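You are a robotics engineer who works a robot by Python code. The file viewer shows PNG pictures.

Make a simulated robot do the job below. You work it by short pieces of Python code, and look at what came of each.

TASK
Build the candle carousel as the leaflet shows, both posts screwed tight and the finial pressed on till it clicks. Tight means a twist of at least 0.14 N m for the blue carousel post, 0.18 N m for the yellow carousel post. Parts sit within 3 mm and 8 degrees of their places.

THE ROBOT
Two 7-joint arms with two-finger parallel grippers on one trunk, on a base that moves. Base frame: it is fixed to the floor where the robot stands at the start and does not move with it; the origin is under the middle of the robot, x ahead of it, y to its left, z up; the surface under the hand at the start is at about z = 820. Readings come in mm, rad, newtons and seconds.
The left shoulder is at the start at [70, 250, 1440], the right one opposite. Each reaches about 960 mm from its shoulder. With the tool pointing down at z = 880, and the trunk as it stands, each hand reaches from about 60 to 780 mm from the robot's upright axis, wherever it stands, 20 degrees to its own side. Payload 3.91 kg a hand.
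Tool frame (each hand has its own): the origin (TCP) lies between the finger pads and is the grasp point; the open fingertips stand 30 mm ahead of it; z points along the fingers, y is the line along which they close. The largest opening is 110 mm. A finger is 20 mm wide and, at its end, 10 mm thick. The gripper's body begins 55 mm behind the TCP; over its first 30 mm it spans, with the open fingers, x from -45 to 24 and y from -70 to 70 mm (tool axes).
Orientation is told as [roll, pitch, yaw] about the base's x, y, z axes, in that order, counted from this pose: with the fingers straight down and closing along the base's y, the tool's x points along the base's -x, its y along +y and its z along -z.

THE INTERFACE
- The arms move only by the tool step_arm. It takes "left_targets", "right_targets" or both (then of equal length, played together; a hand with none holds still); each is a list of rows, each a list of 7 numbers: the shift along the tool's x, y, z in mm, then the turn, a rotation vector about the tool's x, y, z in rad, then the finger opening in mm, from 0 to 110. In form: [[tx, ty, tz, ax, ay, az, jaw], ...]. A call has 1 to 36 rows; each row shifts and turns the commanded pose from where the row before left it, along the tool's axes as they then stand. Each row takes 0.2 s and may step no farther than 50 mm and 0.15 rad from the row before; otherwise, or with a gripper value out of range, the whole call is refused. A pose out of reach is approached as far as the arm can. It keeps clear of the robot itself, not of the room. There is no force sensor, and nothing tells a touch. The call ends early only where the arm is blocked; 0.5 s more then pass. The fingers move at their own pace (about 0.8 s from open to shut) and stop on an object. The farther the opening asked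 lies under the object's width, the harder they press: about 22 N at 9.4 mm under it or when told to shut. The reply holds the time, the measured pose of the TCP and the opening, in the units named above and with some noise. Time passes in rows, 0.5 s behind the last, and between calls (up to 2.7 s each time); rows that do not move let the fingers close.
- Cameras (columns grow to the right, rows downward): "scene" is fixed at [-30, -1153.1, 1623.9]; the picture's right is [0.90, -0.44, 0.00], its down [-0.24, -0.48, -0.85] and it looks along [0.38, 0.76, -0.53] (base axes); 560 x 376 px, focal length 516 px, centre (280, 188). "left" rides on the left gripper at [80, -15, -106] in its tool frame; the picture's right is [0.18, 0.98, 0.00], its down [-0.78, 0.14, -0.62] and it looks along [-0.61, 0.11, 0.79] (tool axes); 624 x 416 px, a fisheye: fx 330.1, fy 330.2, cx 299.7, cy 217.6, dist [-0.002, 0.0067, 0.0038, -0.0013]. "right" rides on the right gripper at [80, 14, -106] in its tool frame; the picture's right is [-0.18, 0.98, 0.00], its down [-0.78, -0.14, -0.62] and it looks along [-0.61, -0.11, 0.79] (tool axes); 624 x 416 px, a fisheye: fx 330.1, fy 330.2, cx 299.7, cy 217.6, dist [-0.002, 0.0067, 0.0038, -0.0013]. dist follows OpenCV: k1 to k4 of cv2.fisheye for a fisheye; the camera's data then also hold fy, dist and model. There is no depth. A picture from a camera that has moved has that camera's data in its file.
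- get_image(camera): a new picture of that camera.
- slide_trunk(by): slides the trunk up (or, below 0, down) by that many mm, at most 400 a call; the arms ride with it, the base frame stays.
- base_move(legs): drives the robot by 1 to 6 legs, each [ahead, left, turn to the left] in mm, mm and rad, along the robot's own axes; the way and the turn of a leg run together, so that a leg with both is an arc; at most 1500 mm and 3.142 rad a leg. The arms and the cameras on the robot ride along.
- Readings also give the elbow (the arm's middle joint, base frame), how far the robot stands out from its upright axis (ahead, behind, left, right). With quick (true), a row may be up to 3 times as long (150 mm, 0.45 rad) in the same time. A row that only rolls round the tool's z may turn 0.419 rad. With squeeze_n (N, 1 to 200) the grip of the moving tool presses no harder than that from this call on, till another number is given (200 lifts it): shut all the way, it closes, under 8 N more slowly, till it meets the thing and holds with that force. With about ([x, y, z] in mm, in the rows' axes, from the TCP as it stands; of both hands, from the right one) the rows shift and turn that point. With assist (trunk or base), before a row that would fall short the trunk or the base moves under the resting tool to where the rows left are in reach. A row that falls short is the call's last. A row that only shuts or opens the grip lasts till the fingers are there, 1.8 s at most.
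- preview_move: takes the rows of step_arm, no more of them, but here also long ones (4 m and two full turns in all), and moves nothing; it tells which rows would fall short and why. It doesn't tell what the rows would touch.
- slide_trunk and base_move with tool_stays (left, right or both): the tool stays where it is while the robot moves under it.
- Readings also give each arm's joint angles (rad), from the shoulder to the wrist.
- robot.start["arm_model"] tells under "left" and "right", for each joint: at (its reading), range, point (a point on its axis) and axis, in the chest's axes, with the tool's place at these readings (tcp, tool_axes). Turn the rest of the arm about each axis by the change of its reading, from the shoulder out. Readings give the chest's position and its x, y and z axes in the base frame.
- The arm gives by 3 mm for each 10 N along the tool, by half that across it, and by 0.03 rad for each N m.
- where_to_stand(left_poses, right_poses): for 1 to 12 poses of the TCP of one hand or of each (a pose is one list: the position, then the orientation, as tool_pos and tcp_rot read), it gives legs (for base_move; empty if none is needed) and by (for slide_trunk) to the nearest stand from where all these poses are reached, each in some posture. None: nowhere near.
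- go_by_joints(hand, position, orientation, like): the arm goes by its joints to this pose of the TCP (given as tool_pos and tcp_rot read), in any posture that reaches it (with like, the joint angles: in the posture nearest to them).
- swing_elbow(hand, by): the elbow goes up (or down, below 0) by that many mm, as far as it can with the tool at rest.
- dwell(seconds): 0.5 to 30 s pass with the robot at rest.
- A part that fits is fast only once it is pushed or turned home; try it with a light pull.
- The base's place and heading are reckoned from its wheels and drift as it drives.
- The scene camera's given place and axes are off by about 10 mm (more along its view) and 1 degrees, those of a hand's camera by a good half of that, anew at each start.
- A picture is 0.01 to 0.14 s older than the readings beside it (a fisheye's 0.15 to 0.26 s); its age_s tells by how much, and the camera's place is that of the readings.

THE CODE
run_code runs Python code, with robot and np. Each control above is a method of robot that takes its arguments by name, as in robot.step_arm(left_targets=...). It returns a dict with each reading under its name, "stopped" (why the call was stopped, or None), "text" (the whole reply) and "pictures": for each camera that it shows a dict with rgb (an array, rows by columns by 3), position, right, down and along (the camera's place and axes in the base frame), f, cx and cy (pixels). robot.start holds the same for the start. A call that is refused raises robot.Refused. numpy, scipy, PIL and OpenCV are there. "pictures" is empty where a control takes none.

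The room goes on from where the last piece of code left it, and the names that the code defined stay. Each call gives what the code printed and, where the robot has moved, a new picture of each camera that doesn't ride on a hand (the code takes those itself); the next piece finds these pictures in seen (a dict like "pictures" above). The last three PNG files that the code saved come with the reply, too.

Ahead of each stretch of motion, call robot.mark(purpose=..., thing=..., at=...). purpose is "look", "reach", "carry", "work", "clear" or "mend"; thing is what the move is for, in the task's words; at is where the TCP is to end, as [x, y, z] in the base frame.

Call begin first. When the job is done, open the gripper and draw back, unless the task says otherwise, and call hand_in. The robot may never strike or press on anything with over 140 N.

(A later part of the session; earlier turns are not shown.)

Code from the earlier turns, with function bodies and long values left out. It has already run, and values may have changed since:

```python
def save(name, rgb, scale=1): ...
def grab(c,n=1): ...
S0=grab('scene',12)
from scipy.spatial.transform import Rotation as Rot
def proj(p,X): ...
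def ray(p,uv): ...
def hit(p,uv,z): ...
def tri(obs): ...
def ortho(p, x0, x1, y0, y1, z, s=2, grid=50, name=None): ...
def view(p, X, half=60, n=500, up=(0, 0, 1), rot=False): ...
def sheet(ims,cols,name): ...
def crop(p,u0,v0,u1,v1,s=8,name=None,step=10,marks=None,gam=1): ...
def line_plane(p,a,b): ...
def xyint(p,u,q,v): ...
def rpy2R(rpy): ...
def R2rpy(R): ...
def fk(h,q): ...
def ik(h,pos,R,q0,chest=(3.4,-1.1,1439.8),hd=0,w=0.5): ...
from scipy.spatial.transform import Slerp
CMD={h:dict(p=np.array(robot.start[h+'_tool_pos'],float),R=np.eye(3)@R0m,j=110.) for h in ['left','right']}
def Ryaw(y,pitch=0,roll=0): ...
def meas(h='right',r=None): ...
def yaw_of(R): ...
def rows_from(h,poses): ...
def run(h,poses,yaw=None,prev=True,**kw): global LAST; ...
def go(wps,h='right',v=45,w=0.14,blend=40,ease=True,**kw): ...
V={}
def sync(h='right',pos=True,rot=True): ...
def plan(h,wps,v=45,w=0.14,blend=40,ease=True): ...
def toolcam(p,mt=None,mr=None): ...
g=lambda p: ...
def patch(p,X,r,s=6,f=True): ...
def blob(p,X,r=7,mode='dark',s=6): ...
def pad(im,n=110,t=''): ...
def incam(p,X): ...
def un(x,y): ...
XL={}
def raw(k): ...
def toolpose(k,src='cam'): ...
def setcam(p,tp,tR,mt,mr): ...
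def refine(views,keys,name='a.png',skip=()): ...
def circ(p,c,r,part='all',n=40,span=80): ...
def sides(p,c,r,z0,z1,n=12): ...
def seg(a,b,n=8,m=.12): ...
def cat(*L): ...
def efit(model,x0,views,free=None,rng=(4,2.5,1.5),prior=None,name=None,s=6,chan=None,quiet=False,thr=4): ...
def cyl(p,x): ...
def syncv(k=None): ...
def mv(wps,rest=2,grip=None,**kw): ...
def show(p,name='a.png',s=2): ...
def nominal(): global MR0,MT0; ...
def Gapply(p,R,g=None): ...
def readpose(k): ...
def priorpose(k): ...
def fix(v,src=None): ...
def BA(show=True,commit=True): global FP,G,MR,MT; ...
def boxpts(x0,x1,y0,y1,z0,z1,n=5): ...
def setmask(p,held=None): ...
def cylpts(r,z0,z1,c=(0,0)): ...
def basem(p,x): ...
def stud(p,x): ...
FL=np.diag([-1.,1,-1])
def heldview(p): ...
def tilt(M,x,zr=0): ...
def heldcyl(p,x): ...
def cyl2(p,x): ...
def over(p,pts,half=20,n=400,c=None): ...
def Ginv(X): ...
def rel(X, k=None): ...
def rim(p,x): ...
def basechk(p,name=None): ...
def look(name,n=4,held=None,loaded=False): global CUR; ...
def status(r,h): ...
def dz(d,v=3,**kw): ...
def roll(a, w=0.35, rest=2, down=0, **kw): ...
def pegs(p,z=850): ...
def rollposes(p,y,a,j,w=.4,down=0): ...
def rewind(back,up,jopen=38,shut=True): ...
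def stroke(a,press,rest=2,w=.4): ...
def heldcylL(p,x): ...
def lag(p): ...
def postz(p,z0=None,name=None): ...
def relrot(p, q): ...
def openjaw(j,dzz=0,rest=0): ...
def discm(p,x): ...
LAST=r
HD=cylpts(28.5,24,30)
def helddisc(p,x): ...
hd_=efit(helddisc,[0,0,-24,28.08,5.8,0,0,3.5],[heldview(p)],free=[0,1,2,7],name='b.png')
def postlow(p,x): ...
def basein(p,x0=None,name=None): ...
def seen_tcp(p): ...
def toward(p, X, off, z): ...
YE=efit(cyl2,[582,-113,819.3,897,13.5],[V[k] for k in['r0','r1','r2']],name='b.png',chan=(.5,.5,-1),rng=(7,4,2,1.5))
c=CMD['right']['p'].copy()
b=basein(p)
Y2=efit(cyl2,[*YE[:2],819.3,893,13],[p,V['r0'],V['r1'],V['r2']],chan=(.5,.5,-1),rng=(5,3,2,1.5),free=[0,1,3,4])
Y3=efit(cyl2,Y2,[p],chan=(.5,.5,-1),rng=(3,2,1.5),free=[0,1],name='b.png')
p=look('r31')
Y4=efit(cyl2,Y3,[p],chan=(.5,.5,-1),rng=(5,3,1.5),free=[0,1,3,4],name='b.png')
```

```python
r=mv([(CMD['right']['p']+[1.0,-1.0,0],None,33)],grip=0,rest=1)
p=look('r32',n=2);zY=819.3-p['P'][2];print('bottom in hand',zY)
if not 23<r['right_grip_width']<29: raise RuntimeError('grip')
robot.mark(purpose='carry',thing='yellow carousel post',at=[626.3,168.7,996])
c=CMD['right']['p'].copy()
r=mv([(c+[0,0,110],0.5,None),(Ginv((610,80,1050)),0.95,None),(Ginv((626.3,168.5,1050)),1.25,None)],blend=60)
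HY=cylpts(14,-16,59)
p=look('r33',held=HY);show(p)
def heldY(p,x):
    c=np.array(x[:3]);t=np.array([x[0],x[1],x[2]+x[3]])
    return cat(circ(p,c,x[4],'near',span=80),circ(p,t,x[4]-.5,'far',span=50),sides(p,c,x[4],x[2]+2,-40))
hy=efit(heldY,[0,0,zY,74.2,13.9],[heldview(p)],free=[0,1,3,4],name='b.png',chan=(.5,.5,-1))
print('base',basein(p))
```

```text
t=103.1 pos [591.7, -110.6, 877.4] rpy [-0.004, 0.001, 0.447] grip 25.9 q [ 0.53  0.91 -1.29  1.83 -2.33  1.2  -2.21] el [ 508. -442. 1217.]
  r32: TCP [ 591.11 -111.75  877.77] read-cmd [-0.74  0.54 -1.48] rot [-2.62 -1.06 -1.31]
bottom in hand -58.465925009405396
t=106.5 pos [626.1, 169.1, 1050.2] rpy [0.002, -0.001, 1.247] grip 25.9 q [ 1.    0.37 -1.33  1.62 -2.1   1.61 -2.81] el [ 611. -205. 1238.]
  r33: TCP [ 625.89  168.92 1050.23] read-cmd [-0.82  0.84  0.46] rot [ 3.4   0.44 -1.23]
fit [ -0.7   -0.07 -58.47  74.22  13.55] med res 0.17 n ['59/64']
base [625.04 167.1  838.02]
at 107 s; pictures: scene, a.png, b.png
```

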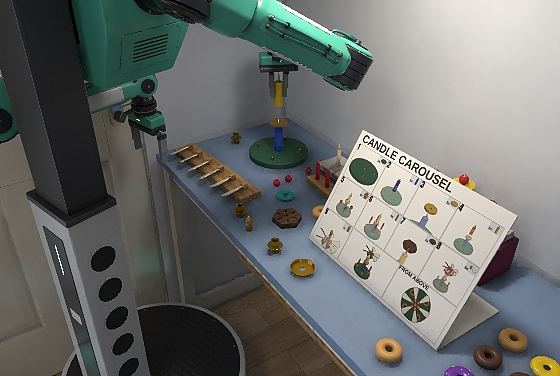

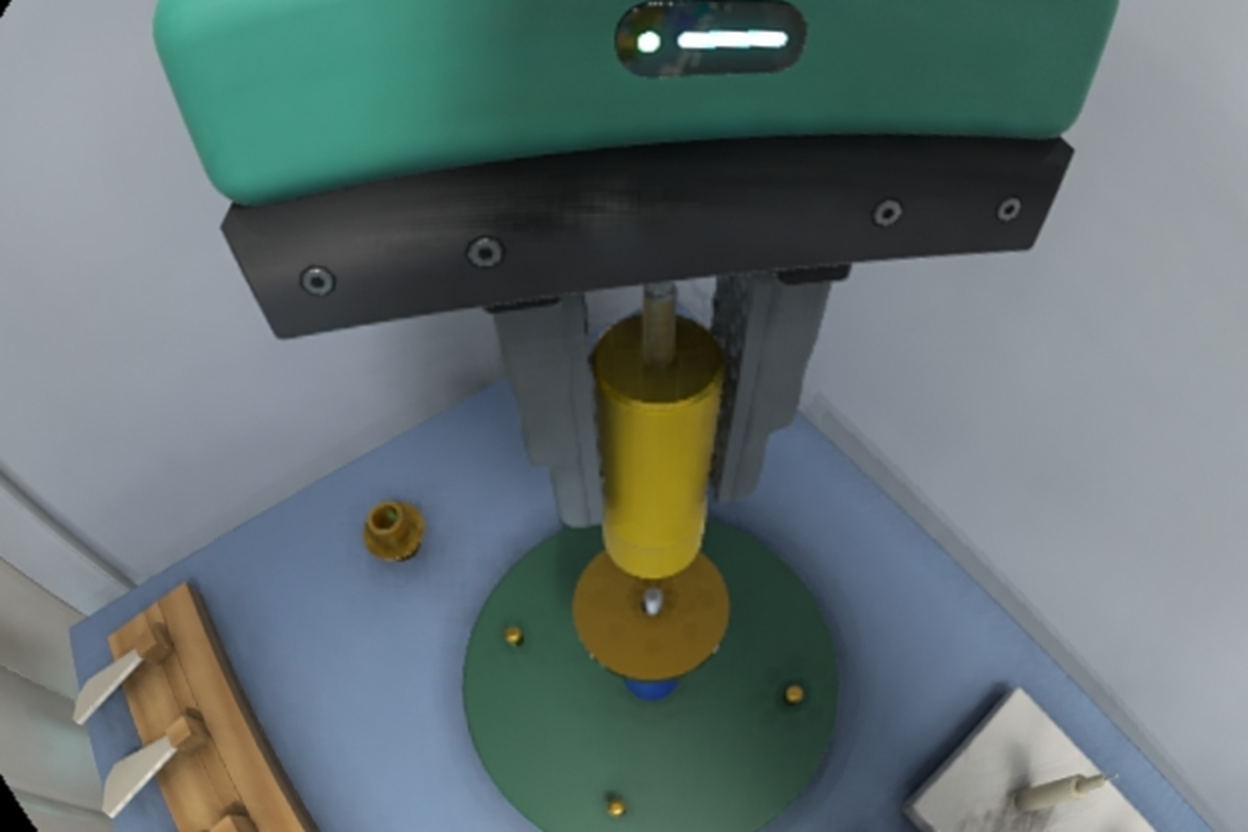

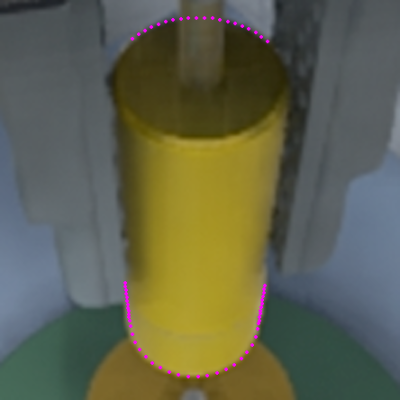

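```python
def discin(p,z=936.2,free=(0,1),name=None):
    m=lambda p,x:cat(circ(p,np.array(x[:3]),28.08,'far',n=80,span=110),circ(p,np.array([x[0],x[1],x[2]-5.6]),28.08,'near',n=40,span=55))
    return efit(m,[*basein(p)[:2],z],[p],free=list(free),rng=(4,2,1.2),chan=(1,-.5,-.5),quiet=True,name=name)
for k in['r29','r33']:
    q=V[k];b=basein(q);z=936.2+b[2]-838.7;d=discin(q,z);d3=discin(q,z,(0,1,2))
    u,o=blob(q,np.array([*d[:2],z+6]),7,'blue');print(k,'base',b,'disc',d,d3,'stud',hit(q,u,z+5.5))
d=discin(p,936.2+basein(p)[2]-838.7)
OFF=[-.6,-.07,-58.5]
r=mv([(toward(p,d,OFF,1009),None,None)],v=20)
p=look('r34',held=HY);b=basein(p);d=discin(p,936.2+b[2]-838.7,name='b.png');print('base',b,'disc',d,'post',p['P']+p['Rt']@FL@OFF)
```

```text
r29 base [626.39 169.16 839.33] disc [627.36 169.49 936.83] [627.47 169.49 936.65] stud [626.83 169.15 942.33]
r33 base [625.04 167.1  838.02] disc [625.54 168.99 935.52] [625.73 169.33 933.94] stud [625.07 167.28 941.02]
t=107.8 pos [626.6, 170.3, 1009.4] rpy [0.002, -0.001, 1.247] grip 25.9 q [ 0.96  0.36 -1.37  1.56 -2.14  1.53 -2.83] el [ 604. -202. 1225.]
  r34: TCP [ 626.06  169.96 1009.17] read-cmd [-0.09  1.89  0.8 ] rot [ 3.44  0.4  -0.96]
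base [626.01 169.02 838.05] disc [626.69 171.19 935.55] post [625.86 169.46 950.67]
at 108 s; pictures: scene, b.png
```

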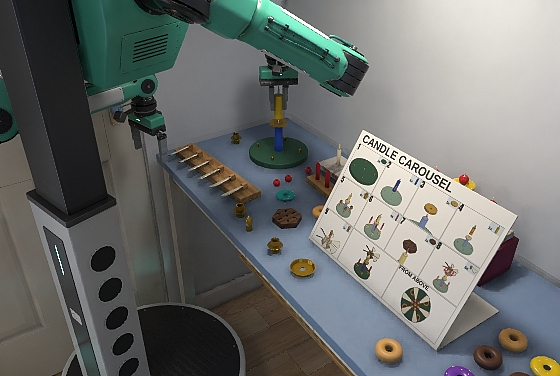

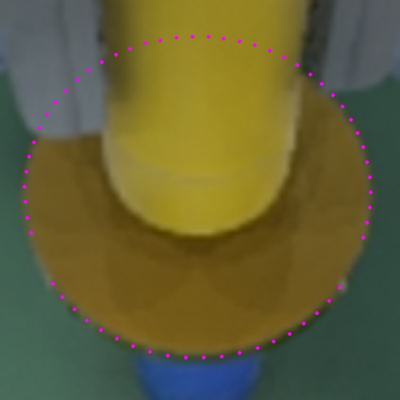

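```python
robot.mark(purpose='work',thing='yellow carousel post',at=[626.3,168.7,994.5])
r=mv([(toward(p,[626.1,169.15],OFF,1005),None,None),(toward(p,[626.1,169.15],OFF,997.5),None,None)],v=3,ease=False,blend=1)
p=look('r35',held=HY,loaded=True)
def ypos(p,z0=None):
    t=seen_tcp(p);H=hy.copy()
    if z0 is not None:H[2]=z0
    x=efit(heldY,H,[heldview(p)],free=[0,1,2],chan=(.5,.5,-1),quiet=True,rng=(3,2,1.5),name='b.png');print('  in hand',x[:3],'post bottom',round(t[2]+x[2],2));return t
ypos(V['r34']);ypos(p);show(p)
```

```text
t=109.1 pos [626.6, 169.6, 999.9] rpy [-0.002, -0.004, 1.246] grip 25.9 q [ 0.95  0.35 -1.38  1.55 -2.15  1.51 -2.83] el [ 599. -200. 1223.]
  r35: TCP [625.82 170.1  999.31] read-cmd [-0.52  1.41  2.21] rot [ 4.15 -4.48 -1.32]
  TCP by rim [ 626.15  169.14 1009.82] minus cmd [0.04 0.12 1.05]
  in hand [ -0.51   0.01 -58.6 ] post bottom 951.22
  TCP by rim [626.41 168.81 999.58] minus cmd [0.07 0.12 2.47]
  in hand [ -0.62   0.03 -58.38] post bottom 941.19
at 109 s; pictures: scene, b.png, a.png
```

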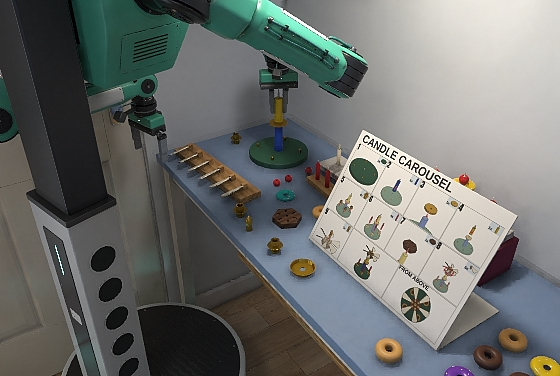

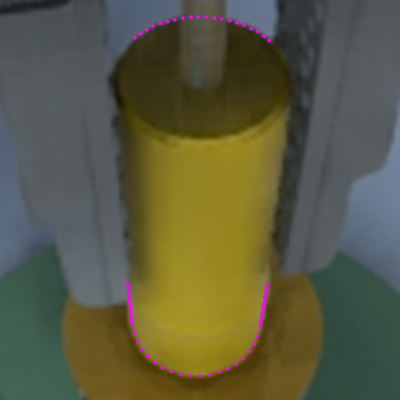

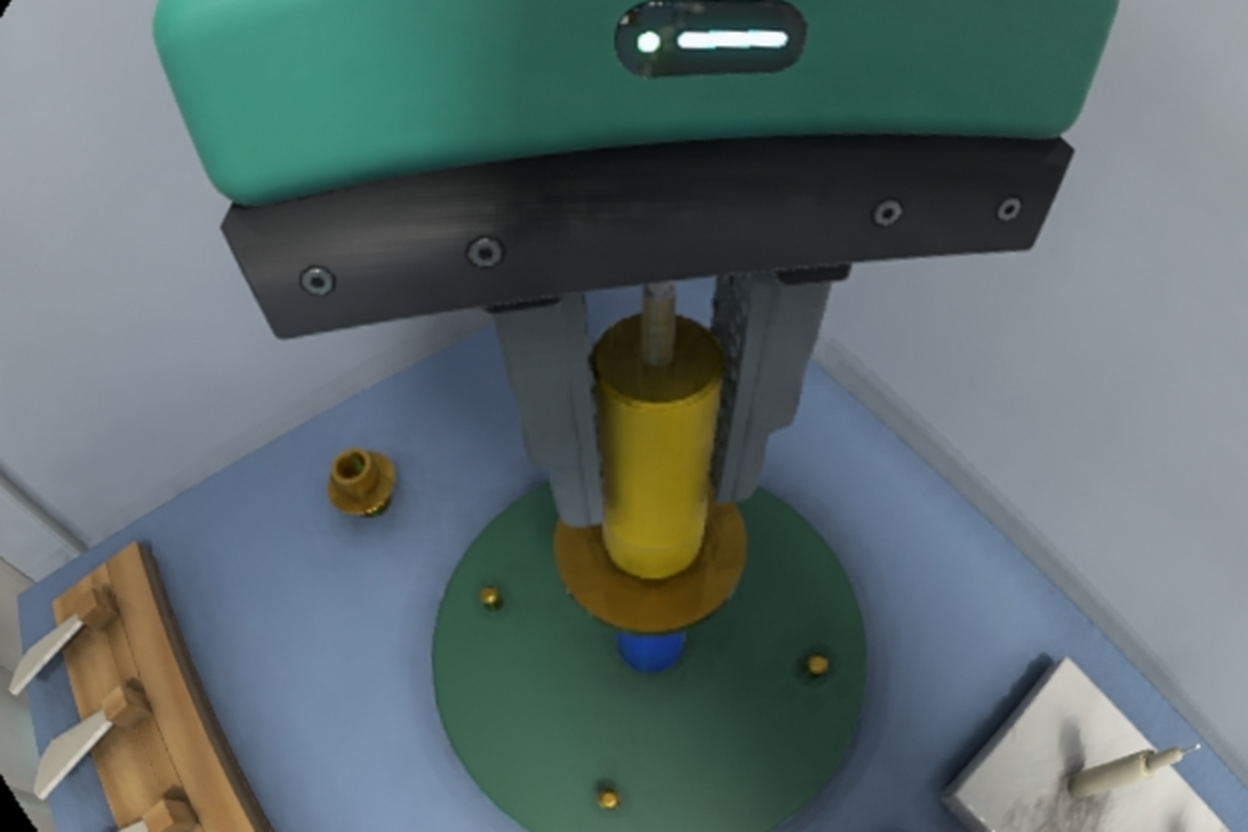

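```python
r=stroke(5.85,2.5)
p=look('r36',held=HY,loaded=True);ypos(p)
r=roll(0.04,w=0.008)
p=look('r37',held=HY,loaded=True);relrot(V['r36'],p);lag(p)
```

```text
t=113.2 pos [626.4, 169.5, 999.1] rpy [-0.002, -0.001, 1.683] grip 25.9 q [ 0.65  0.22 -0.94  1.54 -2.5   1.76  2.77] el [ 521. -183. 1137.]
  r36: TCP [625.53 170.07 998.53] read-cmd [-0.81  1.38  3.93] rot [ 1.64 -3.61  1.68]
  TCP by rim [625.97 169.22 998.71] minus cmd [-0.36  0.53  4.11]
  in hand [ -0.49   0.02 -58.43] post bottom 940.27
t=115.1 pos [626.4, 169.5, 999.1] rpy [-0.002, 0.001, 1.648] grip 25.9 q [ 0.64  0.22 -0.93  1.54 -2.51  1.77  2.81] el [ 516. -180. 1131.]
  r37: TCP [625.72 169.94 998.37] read-cmd [-0.62  1.26  3.77] rot [ 1.09 -3.31  5.9 ]
  turned -43.1 mrad, commanded -40.0; shift [ 0.32 -0.47 -0.42] tilt [2.97 0.12] n 56 (6 on base) res 0.20
  lag by pegs [('p1', 3.0), ('p2', 0.0), ('p3', -15.2), ('p4', 15.3)]
at 115 s; pictures: scene, b.png
```

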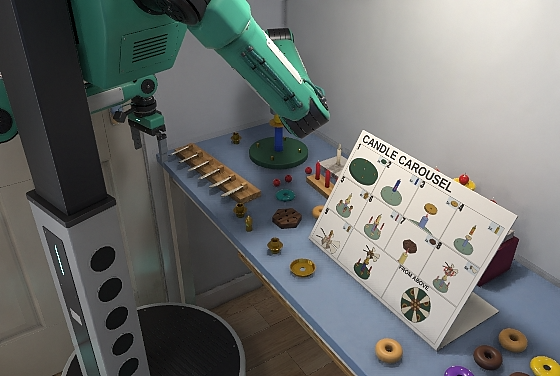

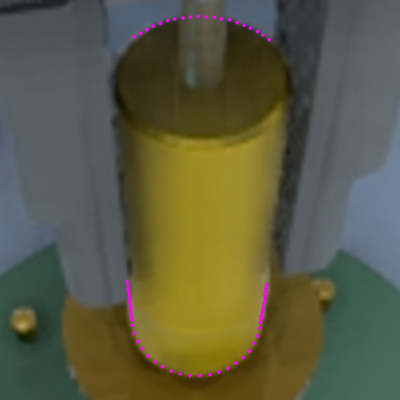

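```python
pre=4.0;zb_prev=940.27
for i in range(4):
    r=rewind(5.88,pre)
    r=stroke(5.88,4.0)
    p=look(f'r{38+i}',held=HY,loaded=True);t=seen_tcp(p);pre=t[2]-Gapply(*p['cmd'])[0][2]
    H=hy.copy();H[2]=zb_prev-.8-t[2]
    x=efit(heldY,H,[heldview(p)],free=[0,1,2],chan=(.5,.5,-1),quiet=True,rng=(3,2,1.5),name='b.png');zb=t[2]+x[2];print('  in hand',x[:3],'bottom',round(zb,2),'preload',round(pre,2));lag(p)
    done=pre<1.6 or zb>zb_prev-.3;zb_prev=zb
    if done: break
show(p)
```

```text
t=120.0 pos [625.9, 168.4, 998.9] rpy [-0.004, 0.001, 1.244] grip 25.9 q [ 1.27  0.35 -1.81  1.55 -1.87  1.23 -2.69] el [ 647. -178. 1321.]
t=124.1 pos [626.1, 167.5, 998.2] rpy [-0.004, 0.002, 1.642] grip 25.9 q [ 0.65  0.22 -0.94  1.54 -2.5   1.77  2.82] el [ 520. -184. 1134.]
  r38: TCP [625.62 168.07 997.71] read-cmd [-0.71 -0.62  3.11] rot [-0.78 -4.49  0.55]
  TCP by rim [626.4  167.88 998.74] minus cmd [ 0.06 -0.81  4.14]
  in hand [  0.86   0.1  -59.46] bottom 939.27 preload 4.14
  lag by pegs [('p1', 2.9), ('p2', -0.4), ('p3', -10.3), ('p4', 13.4)]
t=129.0 pos [626.3, 169.3, 998.6] rpy [-0.002, 0.001, 1.241] grip 25.9 q [ 1.27  0.34 -1.82  1.54 -1.87  1.23 -2.69] el [ 647. -176. 1322.]
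t=133.1 pos [625.6, 169.2, 997.5] rpy [0.003, 0.002, 1.647] grip 25.9 q [ 0.65  0.22 -0.94  1.53 -2.49  1.76  2.81] el [ 522. -182. 1136.]
  r39: TCP [625.49 169.22 997.37] read-cmd [-0.85  0.53  2.63] rot [-1.13  2.58  4.33]
  TCP by rim [626.72 169.24 997.84] minus cmd [0.39 0.55 3.1 ]
  in hand [ -0.12   0.05 -59.79] bottom 938.05 preload 3.1
  lag by pegs [('p1', 2.8), ('p2', 4.7), ('p3', -4.1), ('p4', 14.1)]
t=138.0 pos [627.8, 167.5, 998.9] rpy [0.005, 0.002, 1.245] grip 25.9 q [ 1.27  0.34 -1.83  1.54 -1.85  1.22 -2.7 ] el [ 646. -179. 1322.]
t=142.1 pos [626.2, 169.5, 997.0] rpy [0.0, 0.007, 1.642] grip 25.9 q [ 0.66  0.23 -0.95  1.54 -2.49  1.76  2.83] el [ 525. -180. 1138.]
  r40: TCP [625.72 169.54 997.03] read-cmd [-0.61  0.86  3.19] rot [-5.57 -2.18  0.52]
  TCP by rim [626.59 168.32 997.65] minus cmd [ 0.25 -0.36  3.81]
  in hand [  1.42  -0.05 -60.86] bottom 936.79 preload 3.81
  lag by pegs [('p1', 2.0), ('p2', -1.4), ('p4', 12.8)]
t=147.0 pos [626.8, 168.9, 997.7] rpy [-0.005, 0.002, 1.238] grip 25.9 q [ 1.27  0.34 -1.83  1.54 -1.87  1.22 -2.68] el [ 646. -175. 1323.]
t=151.1 pos [625.5, 168.2, 994.4] rpy [0.002, 0.002, 1.646] grip 26.0 q [ 0.65  0.23 -0.95  1.53 -2.48  1.75  2.82] el [ 525. -185. 1138.]
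  r41: TCP [625.46 168.76 994.5 ] read-cmd [-0.88  0.08  0.84] rot [-0.3   0.81  4.67]
  TCP by rim [626.46 168.71 994.97] minus cmd [0.13 0.02 1.32]
  in hand [  0.41   0.04 -58.25] bottom 936.72 preload 1.32
  lag by pegs [('p1', 3.5), ('p2', 3.1), ('p4', 16.9)]
at 151 s; pictures: scene, b.png, a.png
```

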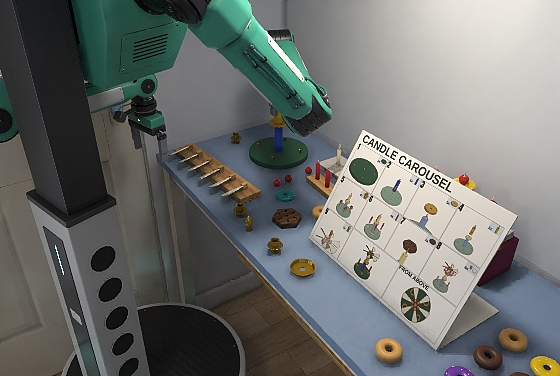

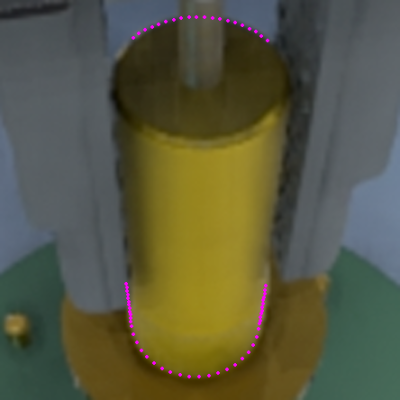

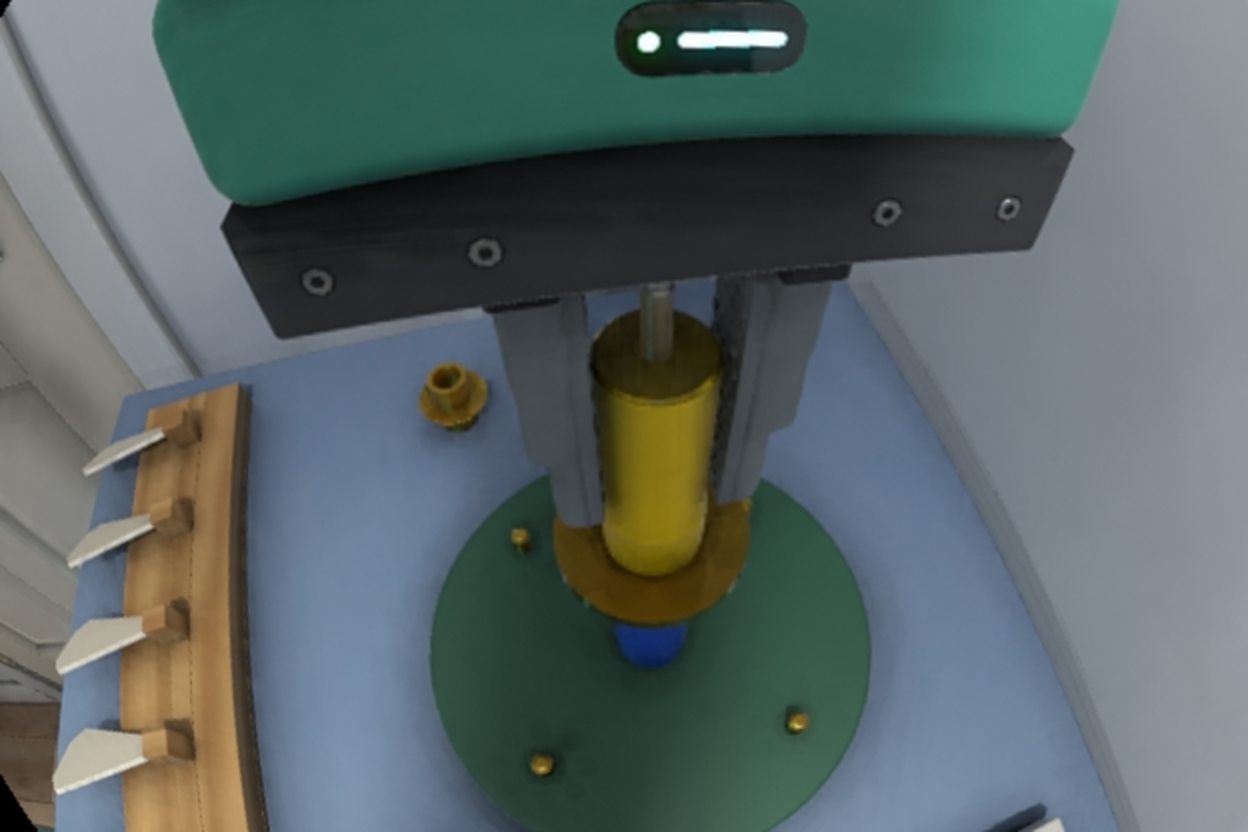

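```python
r=roll(0.05,w=0.01)
p=look('r42',held=HY,loaded=True);relrot(V['r41'],p);lag(p)
```

```text
t=153.0 pos [625.3, 168.4, 994.3] rpy [-0.004, 0.001, 1.601] grip 26.0 q [ 0.65  0.23 -0.95  1.54 -2.5   1.75  2.86] el [ 518. -187. 1136.]
  r42: TCP [625.16 169.78 994.66] read-cmd [-1.17  1.1   1.01] rot [ 0.76 -4.67 10.05]
  turned -47.1 mrad, commanded -50.0; shift [-0.08  0.13 -0.54] tilt [ 1.18 -3.89] n 57 (8 on base) res 0.32
  lag by pegs [('p1', 11.7), ('p2', 9.7), ('p4', 19.9)]
at 153 s; pictures: scene
```

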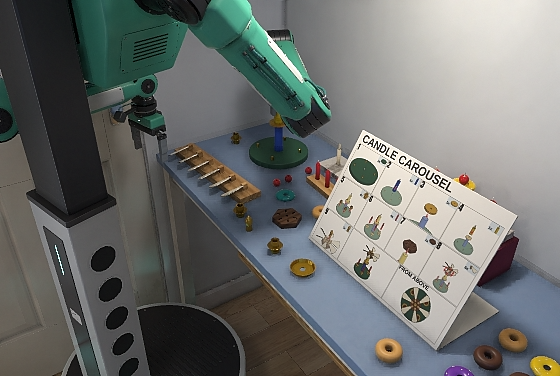

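```python
r=roll(0.05,w=0.01)
p=look('r43',held=HY,loaded=True);lag(p)
for k in['r35','r36','r37','r38','r39','r40','r41','r42','r43']:
    q=V[k];a,A=readpose(k);print(k,round(Rot.from_matrix(A@Gapply(*q['cmd'])[1].T).as_rotvec()[2]*1000,1),end=' | ')
```

```text
t=154.9 pos [625.5, 168.5, 994.3] rpy [-0.001, 0.004, 1.551] grip 26.0 q [ 0.64  0.22 -0.94  1.53 -2.51  1.76  2.9 ] el [ 517. -184. 1132.]
  r43: TCP [625.84 168.66 994.28] read-cmd [-0.5  -0.03  0.63] rot [-4.71 -1.76  9.29]
  lag by pegs [('p1', 9.4), ('p2', 12.1), ('p4', 20.3)]
r35 -1.3 | r36 1.7 | r37 5.9 | r38 0.5 | r39 4.3 | r40 0.5 | r41 4.7 | r42 10.1 | r43 9.3 |
at 155 s; pictures: scene
```

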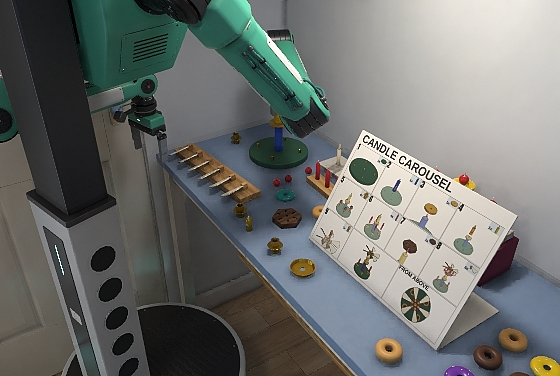

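```python
robot.mark(purpose='clear',thing='yellow carousel post',at=[626,169,1085])
r=openjaw(44,rest=2)
p=look('r44');lag(p)
def T3(**o):
    X,res=tri([(V[k],un(*xy)) for k,xy in o.items()]);return X,[r_.tolist() for r_ in res]
print('wc1 tip',*T3(r1=(753,278),r6=(1008,350),r24=(1043,336),r29=(1047,323)))
print('wc2 tip',*T3(r6=(1180,380),r24=(1181,309),r29=(1187,294),r28=(1219,246)))
print('wc3 base',*T3(r6=(1186,550),r24=(1183,430),r28=(1214,388)))
print('cupD top',*T3(r1=(1054,351),r30=(968,288)))
print('box top FL',*T3(r1=(1200,387),r30=(1153,335),r31=(1246,175)))
print('box top BL',*T3(r1=(1134,290),r30=(1081,205),r31=(1143,70)))
print('box bottom FL',hit(V['r30'],un(1070,453),819.3),'BL',hit(V['r30'],un(1028,312),819.3))
print('red tip 4',*T3(r1=(1053,459),r30=(906,411)))
print('red tip 1',*T3(r1=(806,434),r6=(1017,584),r24=(1148,545)))
print('red tip 2',*T3(r6=(1117,629),r24=(1217,541),r30=(633,368)))
print('table back edge',hit(V['r30'],un(920,262),819.3),hit(V['r24'],un(500,350),819.3),hit(V['r24'],un(1100,352),819.3))
print('leaf TR',*T3(r2=(1200,58)) if 0 else '',hit(V['r2'],un(1200,58),1075))
ex_=(XL['lBR']-XL['lBL']);print('TL scene ray',[hit(S0,(362,130),z) for z in(1060,1075,1090)],[hit(S0,(518,215),z) for z in(1060,1075,1090)])
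print([hit(V['r2'],un(1200,58),z) for z in(1060,1075,1090)])
sheet([view(V['r8'],(540,312,838),30,400),view(V['r7'],(540,312,838),30,400),view(V['r41'],(540,312,838),30,400),view(V['r29'],(540,312,838),30,400),view(V['r4'],(405,-262,838),30,400),view(V['r30'],(792,-230,838),30,400),view(V['r2'],(385,-90,838),30,400),view(V['r21'],(590,-345,945),30,400)],4,'a.png')
```

```text
t=155.9 pos [625.2, 168.2, 994.3] rpy [0.001, 0.006, 1.543] grip 43.8 q [ 0.64  0.22 -0.93  1.53 -2.51  1.76  2.91] el [ 519. -182. 1131.]
  r44: TCP [625.54 168.35 993.98] read-cmd [-1.6  -0.68  0.67] rot [-4.58 -0.5   1.15]
  lag by pegs [('p1', 3.8), ('p2', -1.7), ('p3', 10.5), ('p4', 9.6)]
wc1 tip [746.48   2.39 918.47] [[0.1, 3.2], [-0.7, -1.0], [1.1, -1.3], [-0.4, -2.2]]
wc2 tip [757.92 -76.36 942.85] [[-0.1, -0.1], [0.8, 1.0], [-0.2, -1.2], [-0.6, 0.4]]
wc3 base [ 763.22 -154.31  844.33] [[0.0, -0.2], [1.1, 0.7], [-1.1, -0.6]]
cupD top [ 801.67 -239.5   851.64] [[0.0, -0.0], [-0.0, 0.0]]
box top FL [ 729.36 -309.63  912.02] [[4.1, -1.0], [-2.3, 2.2], [-4.5, -0.5]]
box top BL [ 827.61 -293.86  908.5 ] [[-0.3, 0.1], [-0.2, -0.4], [0.7, 0.3]]
box bottom FL [ 726.52 -309.55  819.3 ] BL [ 835.14 -297.5   819.3 ]
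red tip 4 [ 661.1  -186.07  898.87] [[-0.1, 0.2], [0.1, -0.4]]
red tip 1 [650.29 -38.49 899.45] [[0.1, 1.1], [-0.6, -0.6], [0.5, -1.0]]
red tip 2 [654.45 -87.33 899.06] [[0.3, -0.5], [-0.3, 1.1], [0.4, -0.8]]
table back edge [ 859.45 -222.61  819.3 ] [796.23 279.8  819.3 ] [ 848.13 -132.16  819.3 ]
leaf TR [ 734.91 -696.06 1075.  ]
TL scene ray [array([ 671.84, -199.33, 1060.  ]), array([ 653.17, -224.7 , 1075.  ]), array([ 634.5 , -250.07, 1090.  ])] [array([ 728.7 , -637.36, 1060.  ]), array([ 708.52, -651.08, 1075.  ]), array([ 688.34, -664.8 , 1090.  ])]
[array([ 792.19, -763.44, 1060.  ]), array([ 734.91, -696.06, 1075.  ]), array([ 677.63, -628.67, 1090.  ])]
at 156 s; pictures: scene, a.png
```

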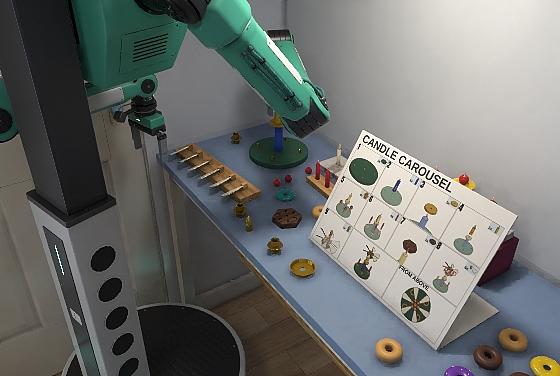

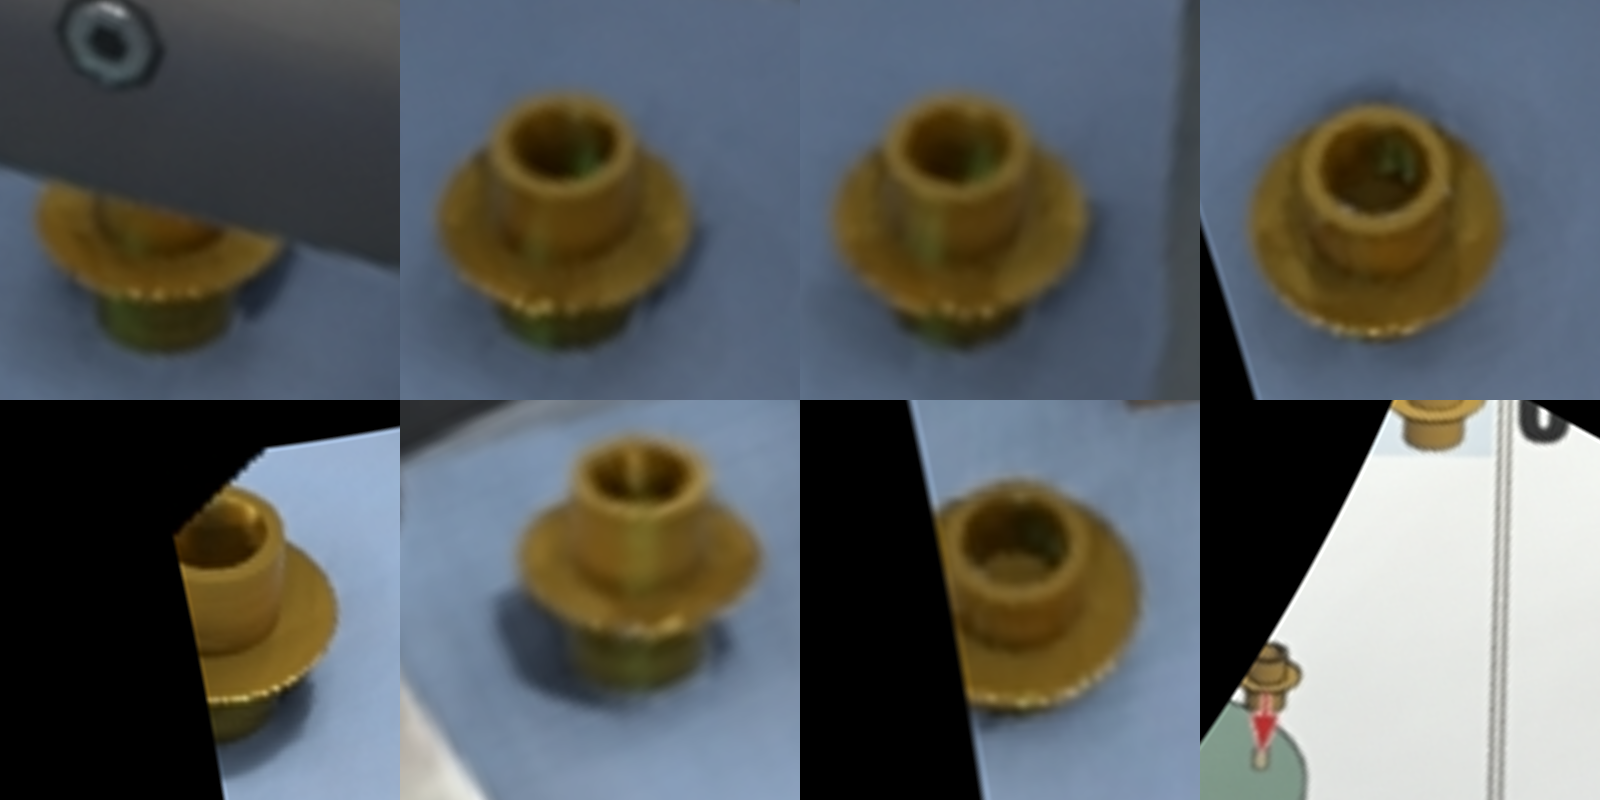

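```python
GOLD=(1,0,-1)
def cupm(p,x,stem=True):
    cx,cy,z0,hf,ht,rf,ru=x[:7];C=lambda z:np.array([cx,cy,z0+z])
    az=np.arctan2(*(p['position']-C(0))[[1,0]]);a=az+np.radians(np.r_[np.linspace(45,125,12),-np.linspace(45,125,12)])
    f=lambda a:C(hf)+rf*np.c_[np.cos(a),np.sin(a),0*a]
    L=[(f(a),f(a+1e-3)),circ(p,C(hf-1),rf,'near',n=16,span=40)]
    d=p['position']-C(ht);tn=np.hypot(d[0],d[1])/d[2]
    L.append(circ(p,C(ht),ru,'far',n=16,span=40) if (ht-hf)*tn+ru>rf+1.5 else circ(p,C(hf),rf,'far',n=16,span=40))
    if stem and hf*tn+ru>rf+3: L.append(circ(p,C(0),ru,'near',n=12,span=35))
    return cat(*L)
CU=efit(cupm,[540,311,819.3,18,34,19,10.5],[V[k] for k in['r7','r29','r41','r6','r1','r33','r0']],free=[0,1,3,4,5,6],chan=GOLD,rng=(4,2.5,1.5),name='a.png')
CUPS={'C':CU[:2]}
for k,g,vs in[('D',(801,-238),['r30','r1']),('A',(389,-90),['r0','r2']),('B',(408,-261),['r0','r2'])]:
    x=efit(cupm,[*g,*CU[2:]],[V[v] for v in vs],free=[0,1],chan=GOLD,rng=(7,4,2,1.5));CUPS[k]=x[:2]
```

```text
Traceback (most recent call last):
  File "code63", line 12, in <module>
    CU=efit(cupm,[540,311,819.3,18,34,19,10.5],[V[k] for k in['r7','r29','r41','r6','r1','r33','r0']],free=[0,1,3,4,5,6],chan=GOLD,rng=(4,2.5,1.5),name='a.png')
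  File "code19", line 42, in efit
    so=least_squares(f,x[free],loss='cauchy',f_scale=.5);x[free]=so.x
  File "code19", line 39, in f
    r_=[((proj(p,model(p,xx)[0])-e)*nn).sum(1)[ok] for p,(e,nn,ok) in zip(views,E)]
          ~~~~~~~~~~~~~~~~~~~~~~^~
ValueError: operands could not be broadcast together with shapes (40,2) (46,2)
at 156 s; pictures: none, as the robot has not moved
```

```python
def cupm(p,x,stem=True):
    cx,cy,z0,hf,ht,rf,ru=x[:7];C=lambda z:np.array([cx,cy,z0+z])
    az=np.arctan2(*(p['position']-C(0))[[1,0]]);a=az+np.radians(np.r_[np.linspace(45,125,12),-np.linspace(45,125,12)])
    f=lambda a:C(hf)+rf*np.c_[np.cos(a),np.sin(a),0*a]
    L=[(f(a),f(a+1e-3)),circ(p,C(hf-1),rf,'near',n=16,span=40)]
    d=p['position']-C(ht);tn=np.hypot(d[0],d[1])/d[2]
    L.append(circ(p,C(ht),ru,'far',n=16,span=35) if (ht-hf)*tn+ru>rf+.5 else circ(p,C(hf),rf,'far',n=16,span=40))
    L.append(circ(p,C(0),ru,'near',n=12,span=35) if (stem and hf*tn+ru>rf+3) else circ(p,C(hf-1),rf,'near',n=12,span=30))
    return cat(*L)
CU=efit(cupm,[540,311,819.3,18,34,19,10.5],[V[k] for k in['r7','r29','r41','r6','r1','r33','r0']],free=[0,1,3,4,5,6],chan=GOLD,rng=(4,2.5,1.5),name='a.png')
CUPS={'C':CU[:2]}
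for k,g,vs in[('D',(801,-238),['r30','r1']),('A',(389,-90),['r0','r2']),('B',(408,-261),['r0','r2'])]:
    x=efit(cupm,[*g,*CU[2:]],[V[v] for v in vs],free=[0,1],chan=GOLD,rng=(7,4,2,1.5));CUPS[k]=x[:2]
```

```text
fit [535.76 306.42 819.3   19.97  36.14  18.62   9.29] med res 0.19 n ['46/46', '37/46', '46/46', '46/46', '46/46', '43/46', '46/46']
fit [ 798.91 -238.61  819.3    19.97   36.14   18.62    9.29] med res 0.32 n ['40/46', '46/46']
fit [387.17 -88.39 819.3   19.97  36.14  18.62   9.29] med res 0.28 n ['46/46', '28/46']
fit [ 405.76 -262.83  819.3    19.97   36.14   18.62    9.29] med res 0.54 n ['46/46', '32/46']
at 156 s; pictures: a.png
```

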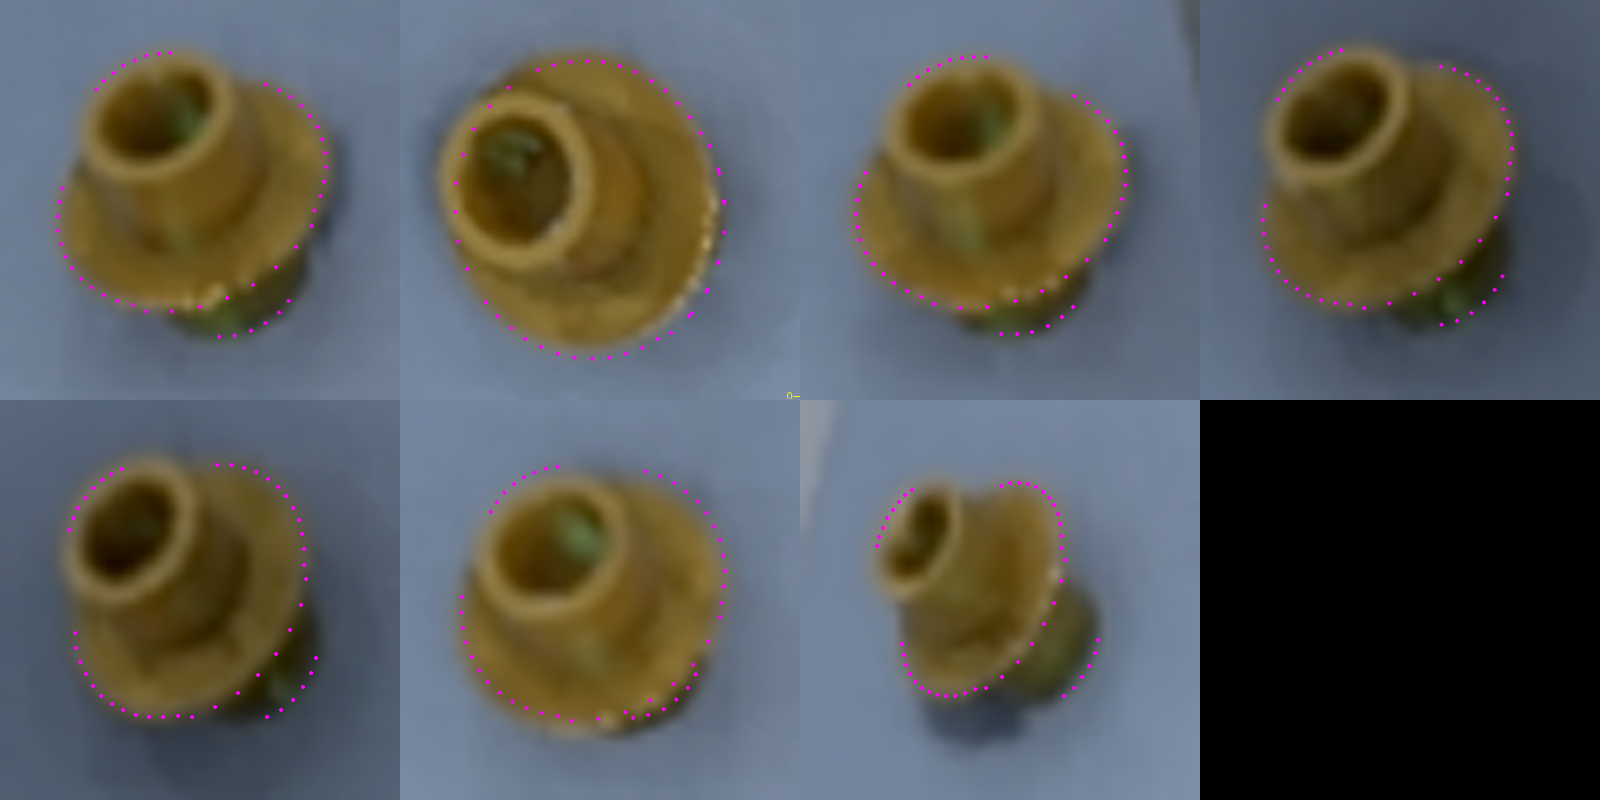

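```python
def handpts(j,held=None):
    j=max(j,0)/2;L=[]
    for s in(-1,1): L+=[boxpts(-10,10,s*j,s*(j+10),10,30,3),boxpts(-10,10,s*j,s*(j+17),-55,10,4)]
    L.append(np.stack(np.meshgrid([-24,0,24],np.linspace(-72,72,13),[-55,-80,-105]),-1).reshape(-1,3))
    L.append(boxpts(-45,-24,-22,22,-110,-55,5));L.append(boxpts(62,108,-8,42,-140,-92,4));L.append(boxpts(24,62,-12,20,-135,-100,3))
    a=np.linspace(0,6.28,16);L+= [np.c_[48*np.cos(a),48*np.sin(a),0*a+z] for z in np.linspace(-105,-235,7)]
    return np.concatenate(L)
def sd_cyl(P,c,r,z0,z1):
    dr=np.hypot(P[:,0]-c[0],P[:,1]-c[1])-r;dzz=np.maximum(z0-P[:,2],P[:,2]-z1)
    return np.where((dr>0)|(dzz>0),np.hypot(np.maximum(dr,0),np.maximum(dzz,0)),np.maximum(dr,dzz))
def sd_box(P,o,A,h):
    q=np.abs((P-o)@A)-h;return np.linalg.norm(np.maximum(q,0),axis=1)+np.minimum(q.max(1),0)
CEN=np.array([626.1,168.3])
_ex=np.array([.1215,-.9926,0]);_n=np.array([.9926,.1215,0]);_ey=_n*np.sin(np.radians(31))+np.array([0,0,np.cos(np.radians(31))])
LA=np.c_[_ex,_ey,np.cross(_ex,_ey)];LO=np.array([501.5,-260.2,821])+_ex*211+_ey*152
OBST={'post':lambda P:sd_cyl(P,CEN,14,839,1012),'pin':lambda P:sd_cyl(P,CEN,3,1012,1042),'disc':lambda P:sd_cyl(P,CEN,28,930,937),
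'leaflet':lambda P:sd_box(P,LO,LA,np.array([213,154,3])),
'backwall':lambda P:-((P-np.array([796,280,0]))@_n)+8,'leftwall':lambda P:(P-np.array([600,452,0]))@_ex,
'box':lambda P:sd_box(P,np.array([790,-400,900]),np.c_[_n,_ex,[0,0,1]],np.array([55,97,35])),'stack':lambda P:sd_cyl(P,(785,-385),40,900,1010),
'wc1':lambda P:sd_cyl(P,(746,2),7,819,922),'wc2':lambda P:sd_cyl(P,(757,-76),7,819,945),'wc3':lambda P:sd_cyl(P,(764,-155),7,819,925),
'lefthand':lambda P:sd_box(P,np.array([215,195,1030]),Rot.from_euler('z',.4).as_matrix(),np.array([65,72,130])),
'rack':lambda P:sd_box(P,np.array([385,150,845]),Rot.from_euler('z',.21).as_matrix(),np.array([62,190,22]))}
for i,c_ in enumerate([(650.3,-38.5),(654.4,-87.3),(657.8,-136.7),(661.1,-186)]): OBST['red%d'%(i+1)]=lambda P,c_=c_:sd_cyl(P,c_,6,819,900)
def clear(poses,held=None,ignore=(),lim=25,jaw=None):
    out={}
    for (p,R,j) in poses:
        H=handpts(jaw if jaw is not None else j)
        if held is not None: H=np.r_[H,held]
        pw,Rw=Gapply(p,R);P=pw+H@Rw.T
        for k,f in OBST.items():
            if k not in ignore: out[k]=min(out.get(k,1e9),f(P).min())
    return {k:round(float(v),1) for k,v in out.items() if v<lim}
def dense(poses):
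    o=[];a=(CMD['right']['p'],CMD['right']['R'],CMD['right']['j'])
    for b in poses:
        sl=Slerp([0,1],Rot.from_matrix([a[1],b[1]]))
        for t in(1/3,2/3,1): o.append((a[0]+(b[0]-a[0])*t,sl(t).as_matrix(),a[2]+(b[2]-a[2])*t))
        a=b
    return o
def safe(wps,held=None,ignore=(),need=4,**kw):
    pk={k:kw[k] for k in['v','w','blend','ease'] if k in kw}
    cl=clear(dense(plan('right',wps,**pk)[0]),held,ignore,jaw=LAST['right_grip_width'] if held is not None else None);print('  clearances',cl)
    if cl and min(cl.values())<need: raise RuntimeError('too close')
    return mv(wps,**kw)
c=CMD['right']['p'].copy();y=CMD['right']['yaw']
robot.mark(purpose='reach',thing='candle cup',at=[*CUPS['C'],872])
r=safe([(c+[0,0,75],y,44),(Ginv((575,275,1060)),-3.9,40),(Ginv((*CUPS['C'],985)),-3.35,38),(Ginv((*CUPS['C'],910)),-3.3,38)],blend=25)
p=look('r45');show(p)
x=efit(cupm,[*CUPS['C'],*CU[2:]],[p],free=[0,1],chan=GOLD,rng=(6,3,1.5),name='b.png')
```

```text
clearances {'post': 7.6, 'pin': 13.7}
t=159.4 pos [535.2, 305.5, 907.4] rpy [0.004, 0.002, 2.982] grip 39.2 q [ 0.82 -0.06 -1.41  1.11 -2.33  1.42  1.73] el [ 518.  -58. 1172.]
  r45: TCP [535.09 306.27 908.62] read-cmd [-1.33 -0.31 -2.76] rot [-3.72 -2.12 -0.19]
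fit [535.29 307.42 819.3   19.97  36.14  18.62   9.29] med res 0.27 n ['46/46']
at 159 s; pictures: scene, a.png, b.png
```

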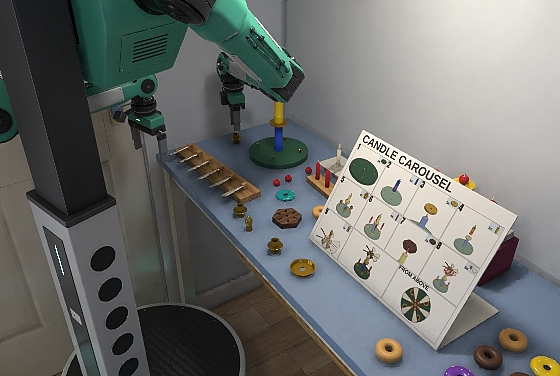

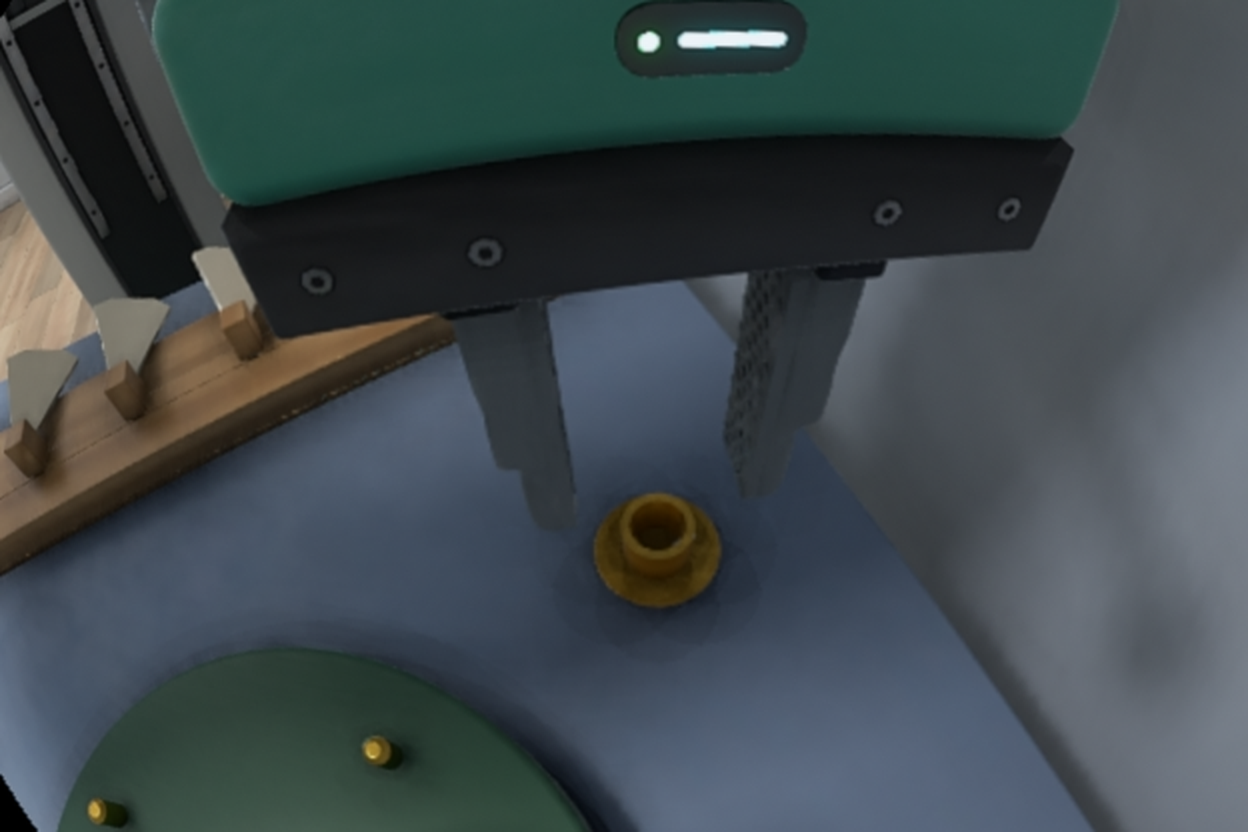

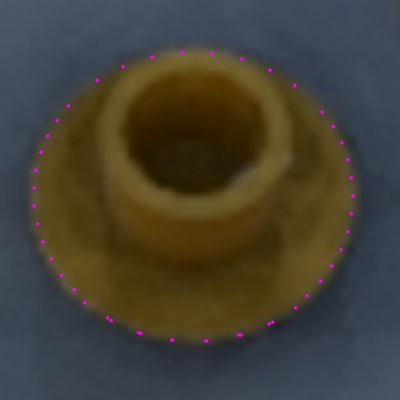

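```python
def cup2(p,x):
    cx,cy,z0,hf,ht,rf,ru,ri=x[:8];C=lambda z:np.array([cx,cy,z0+z])
    az=np.arctan2(*(p['position']-C(0))[[1,0]]);a=az+np.radians(np.linspace(-125,125,36));f=lambda a:C(hf)+rf*np.c_[np.cos(a),np.sin(a),0*a]
    return cat((f(a),f(a+1e-3)),circ(p,C(ht),ri,'all',n=24),circ(p,C(ht),ru,'far',n=16,span=30))
C2=efit(cup2,[535.5,307,819.3,19.5,36,18.8,10.5,7.5],[V[k] for k in['r45','r7','r41','r6','r29']],free=[0,1,3,4,5,6,7],rng=(2,1.5,1),name='b.png')
x=efit(cup2,C2,[p],free=[0,1,2],rng=(2,1.5,1))
def grip(f,j=0,rest=1):
    c=CMD['right'];return run('right',[(c['p'],c['R'],j)]*(1+rest),squeeze_n=f)
r=mv([(rel((x[0],x[1],x[2]+C2[3]+32),'r45'),None,30)],v=20,rest=1)
p=look('r46');x=efit(cup2,x,[p],free=[0,1,2],rng=(4,2,1));print('cup in tool',FL@p['Rt'].T@(x[:3]-p['P']));show(p)
```

```text
fit [535.5  307.25 819.3   18.68  34.59  18.76  10.81   7.71] med res 0.26 n ['60/68', '61/68', '57/68', '68/68', '36/68']
fit [535.71 307.19 820.78  18.68  34.59  18.76  10.81   7.71] med res 0.27 n ['66/68']
t=161.4 pos [536.5, 307.5, 871.5] rpy [0.007, -0.003, 2.981] grip 30.2 q [ 0.8  -0.1  -1.42  0.99 -2.34  1.34  1.69] el [ 505.  -47. 1164.]
  r46: TCP [536.14 307.41 872.17] read-cmd [-0.41  0.23 -1.33] rot [-4.64  2.62 -1.28]
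fit [535.74 307.09 818.29  18.68  34.59  18.76  10.81   7.71] med res 0.31 n ['49/68']
cup in tool [  0.21   0.08 -53.88]
at 161 s; pictures: scene, b.png, a.png
```

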